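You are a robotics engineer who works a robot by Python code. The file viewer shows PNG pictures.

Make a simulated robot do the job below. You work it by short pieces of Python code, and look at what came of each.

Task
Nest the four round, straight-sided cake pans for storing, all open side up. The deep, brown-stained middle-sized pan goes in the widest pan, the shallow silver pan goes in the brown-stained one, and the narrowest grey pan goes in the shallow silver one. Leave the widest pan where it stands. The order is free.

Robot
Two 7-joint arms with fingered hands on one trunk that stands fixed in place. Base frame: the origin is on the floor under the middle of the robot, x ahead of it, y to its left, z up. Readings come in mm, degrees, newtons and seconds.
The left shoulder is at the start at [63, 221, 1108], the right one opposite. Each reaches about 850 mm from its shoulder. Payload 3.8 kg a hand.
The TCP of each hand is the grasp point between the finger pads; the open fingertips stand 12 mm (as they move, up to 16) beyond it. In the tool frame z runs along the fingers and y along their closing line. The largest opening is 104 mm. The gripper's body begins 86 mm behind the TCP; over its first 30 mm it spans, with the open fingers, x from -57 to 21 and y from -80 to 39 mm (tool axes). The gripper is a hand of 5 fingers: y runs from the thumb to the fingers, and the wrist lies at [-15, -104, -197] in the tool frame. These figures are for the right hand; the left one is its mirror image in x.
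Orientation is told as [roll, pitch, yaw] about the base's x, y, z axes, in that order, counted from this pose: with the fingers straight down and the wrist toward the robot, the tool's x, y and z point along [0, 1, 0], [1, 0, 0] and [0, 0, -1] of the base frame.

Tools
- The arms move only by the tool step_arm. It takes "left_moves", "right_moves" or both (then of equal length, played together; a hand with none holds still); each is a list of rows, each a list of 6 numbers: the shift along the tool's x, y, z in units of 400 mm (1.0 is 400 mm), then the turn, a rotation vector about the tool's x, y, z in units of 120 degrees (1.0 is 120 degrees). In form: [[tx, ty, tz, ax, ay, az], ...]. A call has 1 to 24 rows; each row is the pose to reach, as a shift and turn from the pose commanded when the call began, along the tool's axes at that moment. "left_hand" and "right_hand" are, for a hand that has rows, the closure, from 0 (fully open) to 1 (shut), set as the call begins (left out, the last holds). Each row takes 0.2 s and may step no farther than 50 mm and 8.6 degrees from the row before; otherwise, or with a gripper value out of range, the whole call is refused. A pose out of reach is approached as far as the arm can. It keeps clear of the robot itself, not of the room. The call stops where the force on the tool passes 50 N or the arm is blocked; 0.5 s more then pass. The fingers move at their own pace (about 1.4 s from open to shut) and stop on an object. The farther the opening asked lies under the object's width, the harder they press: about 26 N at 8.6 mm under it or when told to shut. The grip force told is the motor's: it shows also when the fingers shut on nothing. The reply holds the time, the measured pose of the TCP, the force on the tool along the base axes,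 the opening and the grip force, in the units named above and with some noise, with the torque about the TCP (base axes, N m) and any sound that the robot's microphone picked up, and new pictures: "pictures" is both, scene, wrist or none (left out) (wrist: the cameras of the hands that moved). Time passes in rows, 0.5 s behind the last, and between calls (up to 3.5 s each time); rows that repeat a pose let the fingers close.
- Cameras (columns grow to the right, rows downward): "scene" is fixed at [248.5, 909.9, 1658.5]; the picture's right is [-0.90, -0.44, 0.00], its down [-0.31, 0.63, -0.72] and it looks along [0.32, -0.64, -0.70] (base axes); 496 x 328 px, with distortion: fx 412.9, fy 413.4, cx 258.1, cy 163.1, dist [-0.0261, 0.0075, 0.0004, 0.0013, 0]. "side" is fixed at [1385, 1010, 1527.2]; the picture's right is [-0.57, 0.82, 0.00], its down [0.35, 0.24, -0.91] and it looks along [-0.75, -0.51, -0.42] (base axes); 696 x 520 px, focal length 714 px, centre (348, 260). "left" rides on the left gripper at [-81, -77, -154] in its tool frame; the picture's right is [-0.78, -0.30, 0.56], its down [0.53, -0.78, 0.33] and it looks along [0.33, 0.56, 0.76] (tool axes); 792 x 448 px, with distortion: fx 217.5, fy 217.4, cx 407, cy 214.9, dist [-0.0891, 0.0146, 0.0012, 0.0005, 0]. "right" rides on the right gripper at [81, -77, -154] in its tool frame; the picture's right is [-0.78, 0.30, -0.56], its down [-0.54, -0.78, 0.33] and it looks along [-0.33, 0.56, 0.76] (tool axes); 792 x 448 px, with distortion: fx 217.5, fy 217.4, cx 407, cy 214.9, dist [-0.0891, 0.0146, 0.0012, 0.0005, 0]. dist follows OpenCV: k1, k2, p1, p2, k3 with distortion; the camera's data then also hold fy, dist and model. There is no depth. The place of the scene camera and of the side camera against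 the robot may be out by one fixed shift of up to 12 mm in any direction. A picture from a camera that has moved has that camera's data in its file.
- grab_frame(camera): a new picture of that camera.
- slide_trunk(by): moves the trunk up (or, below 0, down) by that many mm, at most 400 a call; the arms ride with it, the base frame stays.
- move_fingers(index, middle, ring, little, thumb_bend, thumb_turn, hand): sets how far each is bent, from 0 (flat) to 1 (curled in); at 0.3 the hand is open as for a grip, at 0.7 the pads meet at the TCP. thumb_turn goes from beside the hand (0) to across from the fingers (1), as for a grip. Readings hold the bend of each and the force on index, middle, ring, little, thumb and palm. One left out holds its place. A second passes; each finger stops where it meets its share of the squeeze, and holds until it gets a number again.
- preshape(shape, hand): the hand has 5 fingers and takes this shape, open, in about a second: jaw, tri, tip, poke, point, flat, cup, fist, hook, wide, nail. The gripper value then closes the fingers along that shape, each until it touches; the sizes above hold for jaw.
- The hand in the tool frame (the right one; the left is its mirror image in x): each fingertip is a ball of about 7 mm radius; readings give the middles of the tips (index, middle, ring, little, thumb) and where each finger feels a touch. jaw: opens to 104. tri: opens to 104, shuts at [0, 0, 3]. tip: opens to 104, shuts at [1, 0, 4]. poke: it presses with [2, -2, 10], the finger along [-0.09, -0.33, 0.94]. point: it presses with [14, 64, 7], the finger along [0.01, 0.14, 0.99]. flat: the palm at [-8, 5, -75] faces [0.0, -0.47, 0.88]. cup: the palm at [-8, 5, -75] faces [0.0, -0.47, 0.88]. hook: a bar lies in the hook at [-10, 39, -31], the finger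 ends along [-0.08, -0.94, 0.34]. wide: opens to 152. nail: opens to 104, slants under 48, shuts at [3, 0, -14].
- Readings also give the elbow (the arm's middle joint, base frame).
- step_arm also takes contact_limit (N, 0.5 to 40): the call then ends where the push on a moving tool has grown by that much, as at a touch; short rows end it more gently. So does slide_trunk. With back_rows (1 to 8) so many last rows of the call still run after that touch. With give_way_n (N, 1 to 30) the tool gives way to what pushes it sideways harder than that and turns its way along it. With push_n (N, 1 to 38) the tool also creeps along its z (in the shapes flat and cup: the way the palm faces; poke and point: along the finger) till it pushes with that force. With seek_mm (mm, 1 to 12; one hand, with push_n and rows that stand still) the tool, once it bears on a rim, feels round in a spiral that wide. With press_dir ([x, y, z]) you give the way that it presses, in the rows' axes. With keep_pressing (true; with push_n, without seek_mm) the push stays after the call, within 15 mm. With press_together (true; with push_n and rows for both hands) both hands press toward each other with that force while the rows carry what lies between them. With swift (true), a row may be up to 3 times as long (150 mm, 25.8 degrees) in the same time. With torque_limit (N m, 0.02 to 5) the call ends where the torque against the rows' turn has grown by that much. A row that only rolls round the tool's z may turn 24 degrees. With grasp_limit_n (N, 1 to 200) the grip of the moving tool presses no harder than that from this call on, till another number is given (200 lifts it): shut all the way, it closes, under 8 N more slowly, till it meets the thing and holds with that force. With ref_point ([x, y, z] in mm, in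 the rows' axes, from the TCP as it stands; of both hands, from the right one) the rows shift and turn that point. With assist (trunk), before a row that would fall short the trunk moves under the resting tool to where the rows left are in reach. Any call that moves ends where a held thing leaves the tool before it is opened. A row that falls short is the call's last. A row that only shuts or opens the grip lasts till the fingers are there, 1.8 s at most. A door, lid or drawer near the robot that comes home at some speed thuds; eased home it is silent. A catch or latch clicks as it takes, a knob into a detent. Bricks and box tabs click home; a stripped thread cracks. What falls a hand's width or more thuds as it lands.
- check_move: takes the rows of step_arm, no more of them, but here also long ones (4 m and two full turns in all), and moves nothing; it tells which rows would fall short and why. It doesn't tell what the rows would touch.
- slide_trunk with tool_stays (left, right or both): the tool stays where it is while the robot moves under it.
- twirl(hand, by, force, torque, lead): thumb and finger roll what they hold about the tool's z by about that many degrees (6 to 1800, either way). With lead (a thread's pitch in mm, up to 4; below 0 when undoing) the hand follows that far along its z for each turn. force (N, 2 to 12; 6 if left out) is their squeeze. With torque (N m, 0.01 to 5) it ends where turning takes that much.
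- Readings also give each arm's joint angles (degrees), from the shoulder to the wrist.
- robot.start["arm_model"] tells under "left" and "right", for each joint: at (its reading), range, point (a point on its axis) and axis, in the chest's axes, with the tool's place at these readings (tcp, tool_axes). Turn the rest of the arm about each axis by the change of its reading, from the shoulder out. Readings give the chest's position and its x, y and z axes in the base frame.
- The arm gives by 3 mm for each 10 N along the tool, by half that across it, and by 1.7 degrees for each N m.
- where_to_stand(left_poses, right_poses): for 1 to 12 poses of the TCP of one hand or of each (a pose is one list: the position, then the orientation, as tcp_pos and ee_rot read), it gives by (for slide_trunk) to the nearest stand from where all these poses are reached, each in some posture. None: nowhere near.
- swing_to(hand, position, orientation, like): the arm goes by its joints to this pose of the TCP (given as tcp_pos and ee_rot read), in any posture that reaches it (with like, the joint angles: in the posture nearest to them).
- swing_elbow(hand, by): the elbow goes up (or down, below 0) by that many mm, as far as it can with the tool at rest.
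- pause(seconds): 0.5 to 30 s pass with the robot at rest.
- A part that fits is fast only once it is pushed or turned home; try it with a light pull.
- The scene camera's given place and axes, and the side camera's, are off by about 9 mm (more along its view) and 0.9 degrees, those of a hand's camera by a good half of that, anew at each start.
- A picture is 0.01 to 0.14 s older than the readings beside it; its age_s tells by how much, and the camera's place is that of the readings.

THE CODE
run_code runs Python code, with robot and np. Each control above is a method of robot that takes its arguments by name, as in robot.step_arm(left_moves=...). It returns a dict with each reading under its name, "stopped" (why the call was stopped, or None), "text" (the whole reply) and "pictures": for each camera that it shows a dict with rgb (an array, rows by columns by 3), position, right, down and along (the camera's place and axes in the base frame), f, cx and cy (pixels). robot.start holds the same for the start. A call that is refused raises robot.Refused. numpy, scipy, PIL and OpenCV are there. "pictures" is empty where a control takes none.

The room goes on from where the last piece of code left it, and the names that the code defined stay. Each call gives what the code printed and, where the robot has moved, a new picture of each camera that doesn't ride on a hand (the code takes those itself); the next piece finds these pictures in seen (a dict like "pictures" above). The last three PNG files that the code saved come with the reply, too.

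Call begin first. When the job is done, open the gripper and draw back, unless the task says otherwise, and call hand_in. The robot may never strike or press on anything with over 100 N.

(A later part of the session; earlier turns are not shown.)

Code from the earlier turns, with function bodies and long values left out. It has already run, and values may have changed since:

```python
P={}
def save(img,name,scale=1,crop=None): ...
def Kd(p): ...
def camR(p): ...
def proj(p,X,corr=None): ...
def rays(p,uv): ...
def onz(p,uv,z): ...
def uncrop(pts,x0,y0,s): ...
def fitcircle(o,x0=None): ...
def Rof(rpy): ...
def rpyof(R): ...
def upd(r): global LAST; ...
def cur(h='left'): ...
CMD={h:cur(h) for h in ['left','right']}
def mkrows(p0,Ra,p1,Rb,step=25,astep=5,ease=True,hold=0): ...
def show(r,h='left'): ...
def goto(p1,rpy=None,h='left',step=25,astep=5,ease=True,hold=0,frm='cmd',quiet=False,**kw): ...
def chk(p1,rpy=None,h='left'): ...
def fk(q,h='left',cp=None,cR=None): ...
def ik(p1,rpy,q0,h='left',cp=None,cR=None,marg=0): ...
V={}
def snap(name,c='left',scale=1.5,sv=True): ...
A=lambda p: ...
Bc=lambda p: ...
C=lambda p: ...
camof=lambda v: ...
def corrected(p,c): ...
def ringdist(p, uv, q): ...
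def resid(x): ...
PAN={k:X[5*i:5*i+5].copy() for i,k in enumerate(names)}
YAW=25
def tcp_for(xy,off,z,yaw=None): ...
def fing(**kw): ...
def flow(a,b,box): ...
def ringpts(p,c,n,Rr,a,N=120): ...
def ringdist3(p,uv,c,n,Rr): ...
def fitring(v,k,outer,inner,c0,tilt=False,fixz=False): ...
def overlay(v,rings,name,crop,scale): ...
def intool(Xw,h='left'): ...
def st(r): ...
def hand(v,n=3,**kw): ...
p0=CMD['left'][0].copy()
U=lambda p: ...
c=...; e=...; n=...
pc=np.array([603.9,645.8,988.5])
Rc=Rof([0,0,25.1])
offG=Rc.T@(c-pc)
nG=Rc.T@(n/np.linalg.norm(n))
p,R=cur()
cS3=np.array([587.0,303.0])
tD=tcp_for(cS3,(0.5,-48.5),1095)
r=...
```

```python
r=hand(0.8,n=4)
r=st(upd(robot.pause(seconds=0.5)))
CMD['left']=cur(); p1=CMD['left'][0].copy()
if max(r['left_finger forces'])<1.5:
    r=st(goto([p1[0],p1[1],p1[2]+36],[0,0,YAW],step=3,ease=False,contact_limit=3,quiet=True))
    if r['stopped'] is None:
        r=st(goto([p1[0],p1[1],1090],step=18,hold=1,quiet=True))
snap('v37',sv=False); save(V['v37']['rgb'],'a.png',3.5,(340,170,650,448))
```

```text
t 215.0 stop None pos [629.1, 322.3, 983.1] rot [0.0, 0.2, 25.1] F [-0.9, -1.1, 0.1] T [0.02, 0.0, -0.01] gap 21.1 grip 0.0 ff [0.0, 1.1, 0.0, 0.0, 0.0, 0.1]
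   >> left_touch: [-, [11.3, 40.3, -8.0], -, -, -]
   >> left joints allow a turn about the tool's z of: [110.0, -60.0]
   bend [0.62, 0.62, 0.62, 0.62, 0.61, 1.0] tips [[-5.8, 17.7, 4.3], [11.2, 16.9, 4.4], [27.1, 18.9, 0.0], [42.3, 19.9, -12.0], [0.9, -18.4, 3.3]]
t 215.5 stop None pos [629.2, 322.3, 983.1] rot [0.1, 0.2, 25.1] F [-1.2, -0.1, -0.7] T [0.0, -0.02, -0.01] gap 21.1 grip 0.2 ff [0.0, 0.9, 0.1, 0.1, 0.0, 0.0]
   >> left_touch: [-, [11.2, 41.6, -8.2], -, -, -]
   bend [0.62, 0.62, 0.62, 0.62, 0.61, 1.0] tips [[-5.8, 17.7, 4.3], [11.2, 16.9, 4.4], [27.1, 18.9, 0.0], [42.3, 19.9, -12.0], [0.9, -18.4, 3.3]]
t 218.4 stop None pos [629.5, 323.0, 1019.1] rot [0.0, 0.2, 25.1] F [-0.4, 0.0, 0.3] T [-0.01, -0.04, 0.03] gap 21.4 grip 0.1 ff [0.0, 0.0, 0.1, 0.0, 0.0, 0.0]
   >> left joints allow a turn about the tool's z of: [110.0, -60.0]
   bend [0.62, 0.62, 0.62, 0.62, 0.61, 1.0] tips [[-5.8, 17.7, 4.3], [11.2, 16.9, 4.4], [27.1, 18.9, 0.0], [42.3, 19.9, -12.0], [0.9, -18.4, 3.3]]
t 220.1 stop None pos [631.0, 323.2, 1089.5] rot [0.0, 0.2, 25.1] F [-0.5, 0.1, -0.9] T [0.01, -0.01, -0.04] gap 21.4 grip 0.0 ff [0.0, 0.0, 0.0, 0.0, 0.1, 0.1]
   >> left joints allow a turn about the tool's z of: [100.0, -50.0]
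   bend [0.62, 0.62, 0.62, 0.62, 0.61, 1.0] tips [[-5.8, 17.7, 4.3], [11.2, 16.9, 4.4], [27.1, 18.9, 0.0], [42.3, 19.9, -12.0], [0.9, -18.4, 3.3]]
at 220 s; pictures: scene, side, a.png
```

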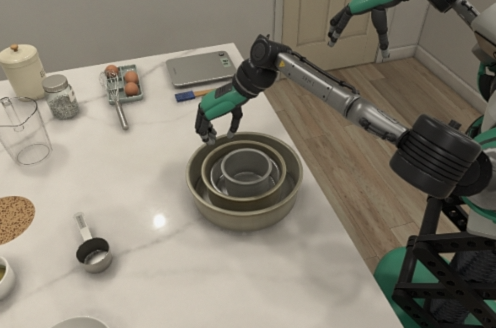

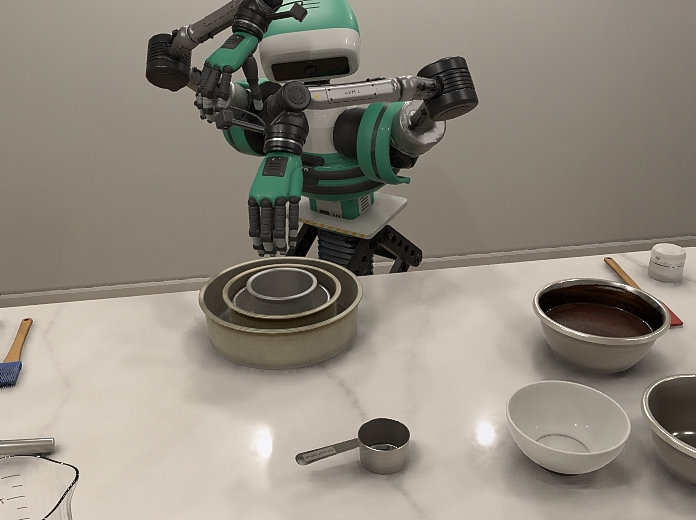

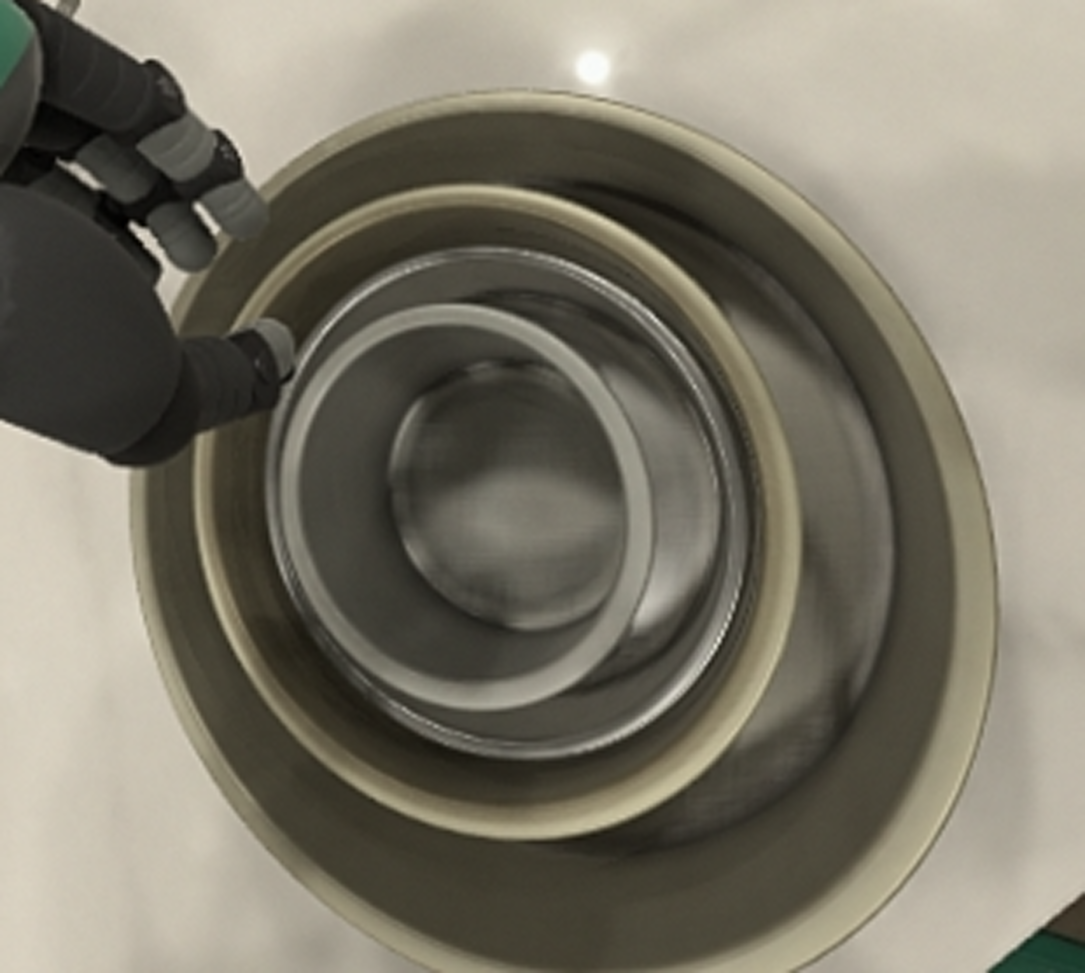

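```python
U=lambda p:uncrop(p,340,170,3.5)
for k,o,i,z in [('G',[(445,303),(653,530),(480,714),(279,480),(590,365),(600,665),(335,642),(325,352)],[(445,327),(623,520),(475,678),(301,480)],995),
                ('S',[(485,246),(749,540),(530,761),(266,480),(670,335),(680,697),(350,680),(340,305)],[],968),
                ('B',[(475,183),(802,555),(520,840),(194,470),(700,280),(720,757),(290,715),(290,250)],[(475,205),(765,550),(520,805)],989),
                ('W',[(520,89),(998,610),(130,500),(850,252),(900,882),(280,828),(290,173)],[(520,112),(955,600)],983)]:
    c,n,e=fitring('v37',k,U(o),U(i) if i else [],[587,304,z],tilt=True)
    print(k,c.round(1),'tilt',np.degrees(np.arctan(np.hypot(*n[:2]))).round(1),'res',np.abs(e).max().round(1))
r=st(goto([560,380,1140],step=25,left_hand=0.0,quiet=True))
r=st(goto([380,480,1190],[0,0,15],step=35,hold=2,quiet=True))
r=upd(robot.pause(seconds=2))
sd2=robot.grab_frame(camera='side')['pictures']['side']['rgb']; sc2=robot.grab_frame(camera='scene')['pictures']['scene']['rgb']
save(np.vstack([P['side']['rgb'][230:],sd2[230:]]),'a.png',1.6)
save(np.hstack([P['scene']['rgb'],sc2]),'b.png',1.3)
snap('v38')
```

```text
G [583.7 301.  999.7] tilt 2.1 res 1.7
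S [586.9 302.4 966. ] tilt 0.8 res 0.6
B [588.5 304.9 990.7] tilt 2.4 res 2.3
W [581.8 302.6 983.1] tilt 9.2 res 7.0
t 221.9 stop None pos [560.3, 378.5, 1138.7] rot [-0.1, -0.1, 25.1] F [-0.6, 0.4, 0.1] T [0.0, 0.01, 0.01] gap 102.9 grip 0.1 ff [0.1, 0.1, 0.1, 0.0, 0.0, 0.1]
   >> left joints allow a turn about the tool's z of: [110.0, -70.0]
   bend [0.32, 0.3, 0.3, 0.32, 0.3, 0.97] tips [[-5.6, 54.5, 3.3], [11.2, 58.8, 4.1], [28.1, 58.1, 0.1], [43.4, 54.7, -17.5], [-0.8, -59.9, 1.7]]
t 224.4 stop None pos [380.6, 479.8, 1188.5] rot [-0.1, -0.2, 14.7] F [-0.5, -0.5, 0.6] T [-0.05, 0.01, -0.03] gap 102.9 grip 0.1 ff [0.0, 0.1, 0.0, 0.0, 0.1, 0.0]
   >> left joints allow a turn about the tool's z of: [100.0, -110.0]
   bend [0.32, 0.3, 0.3, 0.32, 0.3, 0.97] tips [[-5.6, 54.5, 3.3], [11.2, 58.8, 4.1], [28.1, 58.1, 0.1], [43.4, 54.7, -17.5], [-0.8, -59.9, 1.7]]
at 226 s; pictures: scene, side, a.png, b.png, v38.png
```

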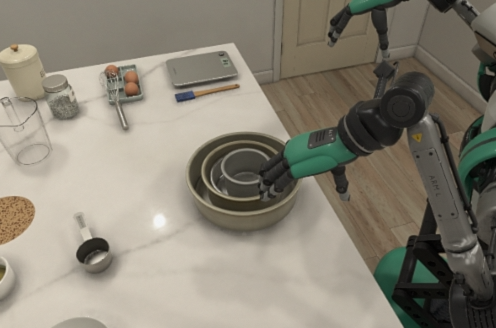

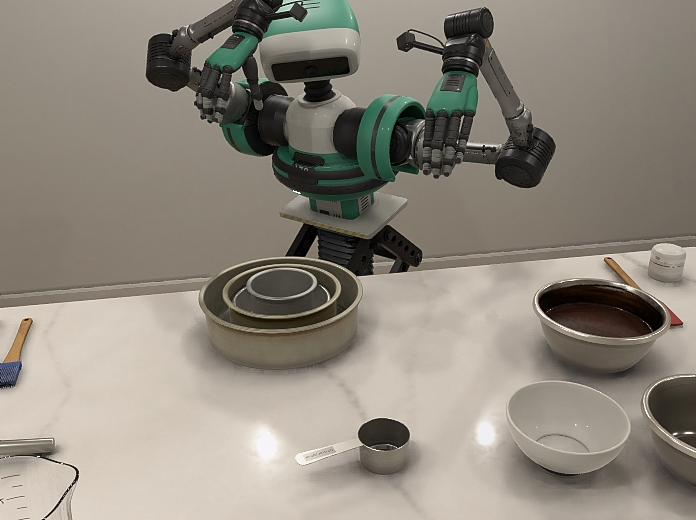

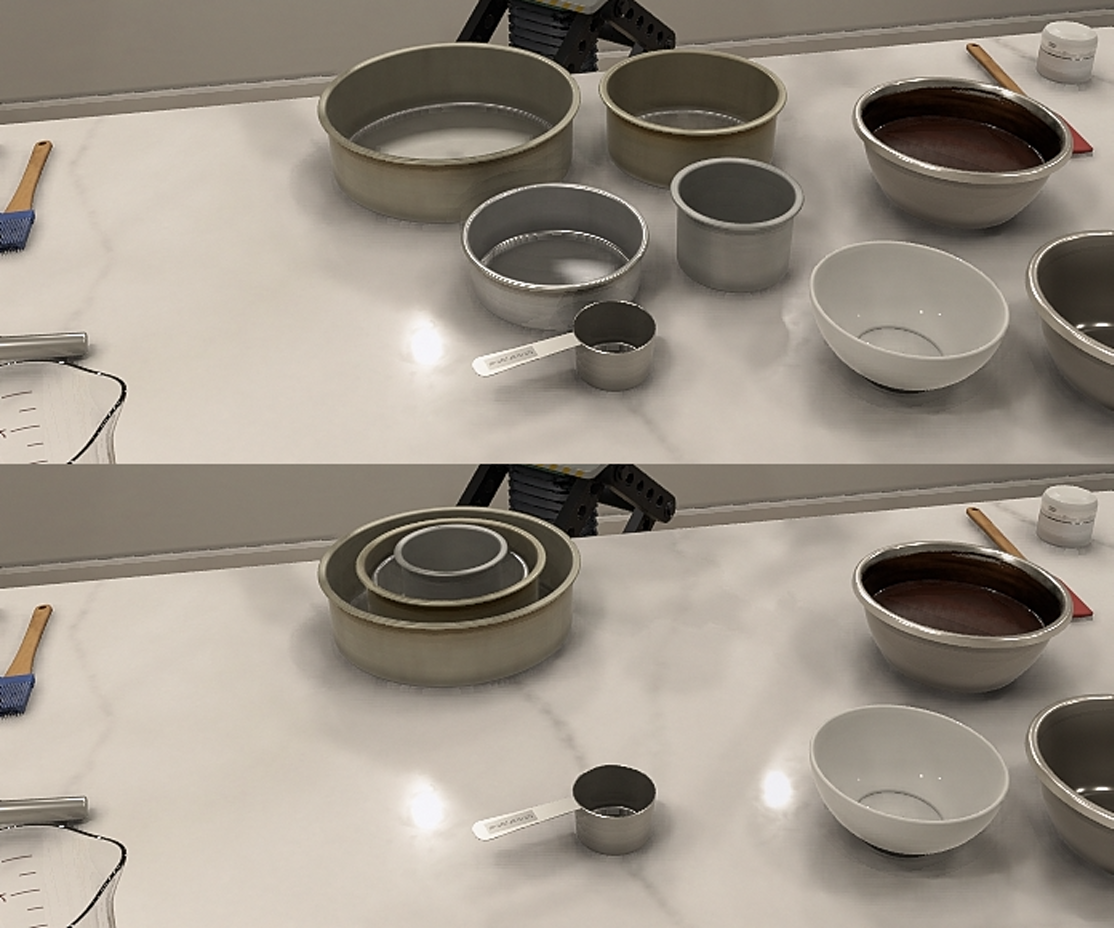

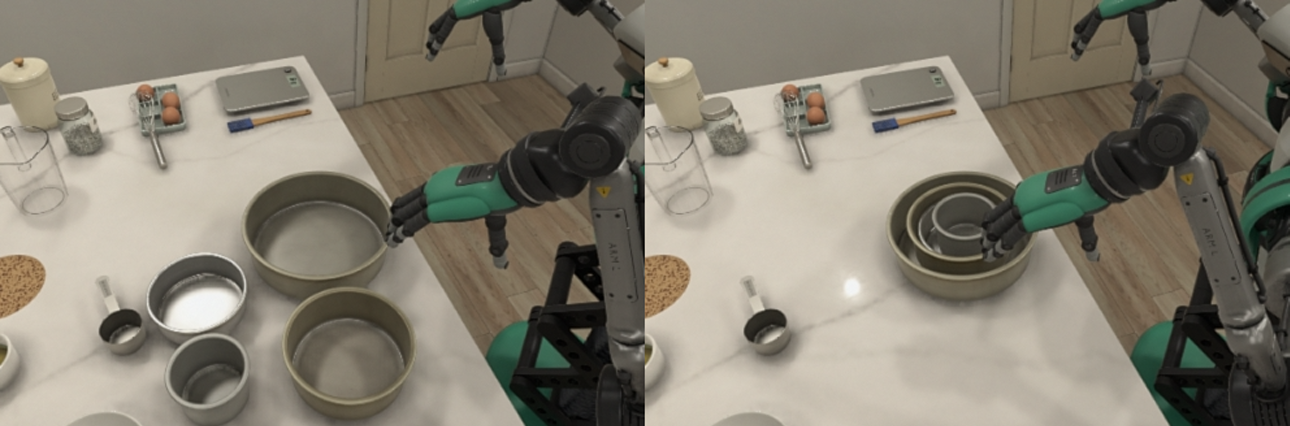

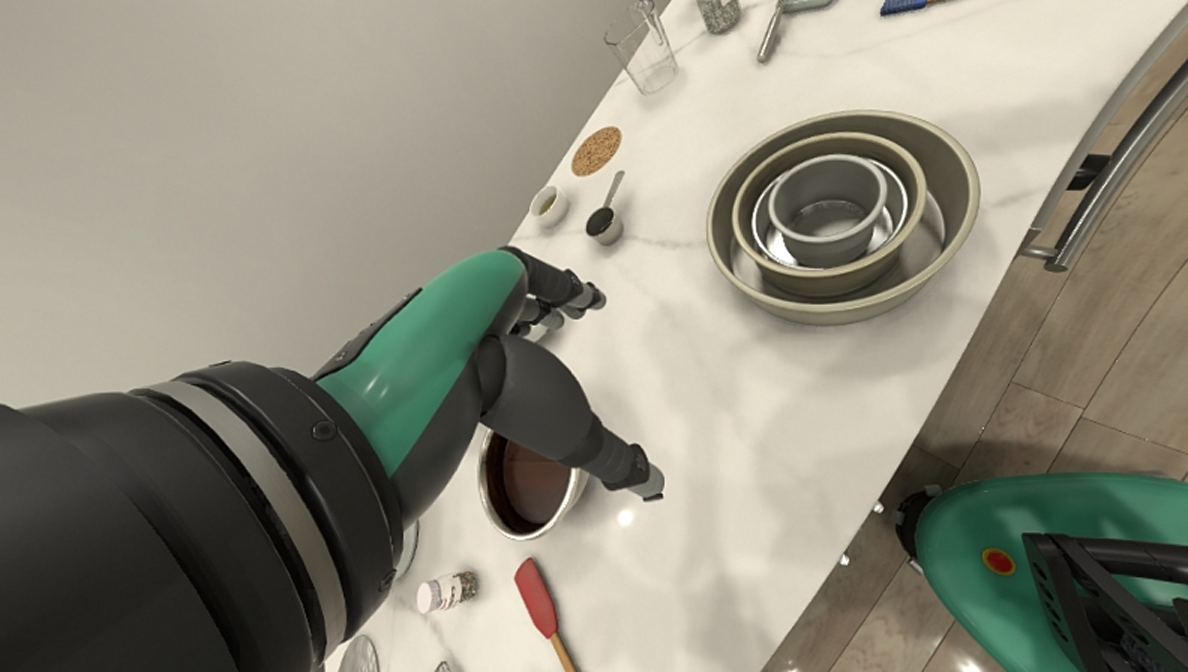

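```python
V['sd2']=dict(V['sd'],rgb=sd2)
print('widest pan shift in side picture (px):',flow('sd','sd2',(190,275,222,340)),flow('sd','sd2',(340,262,368,300)),flow('sd','sd2',(215,325,280,345)))
up=[0,0,1]
overlay('v38',[('W',PAN['W'][:3],up),('B',[588,304.5,989],up),('S',[587,302.5,967],up),('G',[583.5,301,996],up)],'a.png',(460,60,670,230),5)
```

```text
widest pan shift in side picture (px): [0.09 0.05] [ 0.08 -0.03] None
at 226 s; pictures: a.png
```

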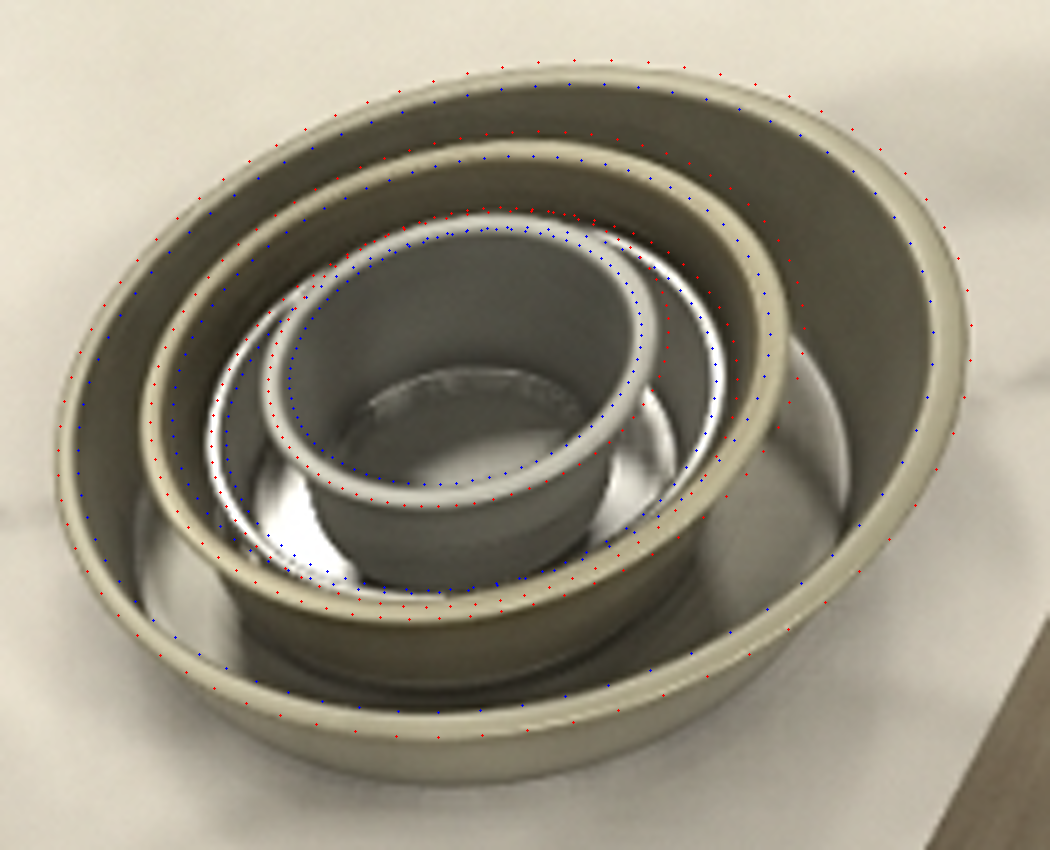

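Request:
hand_in()

```text
Handed in.
```

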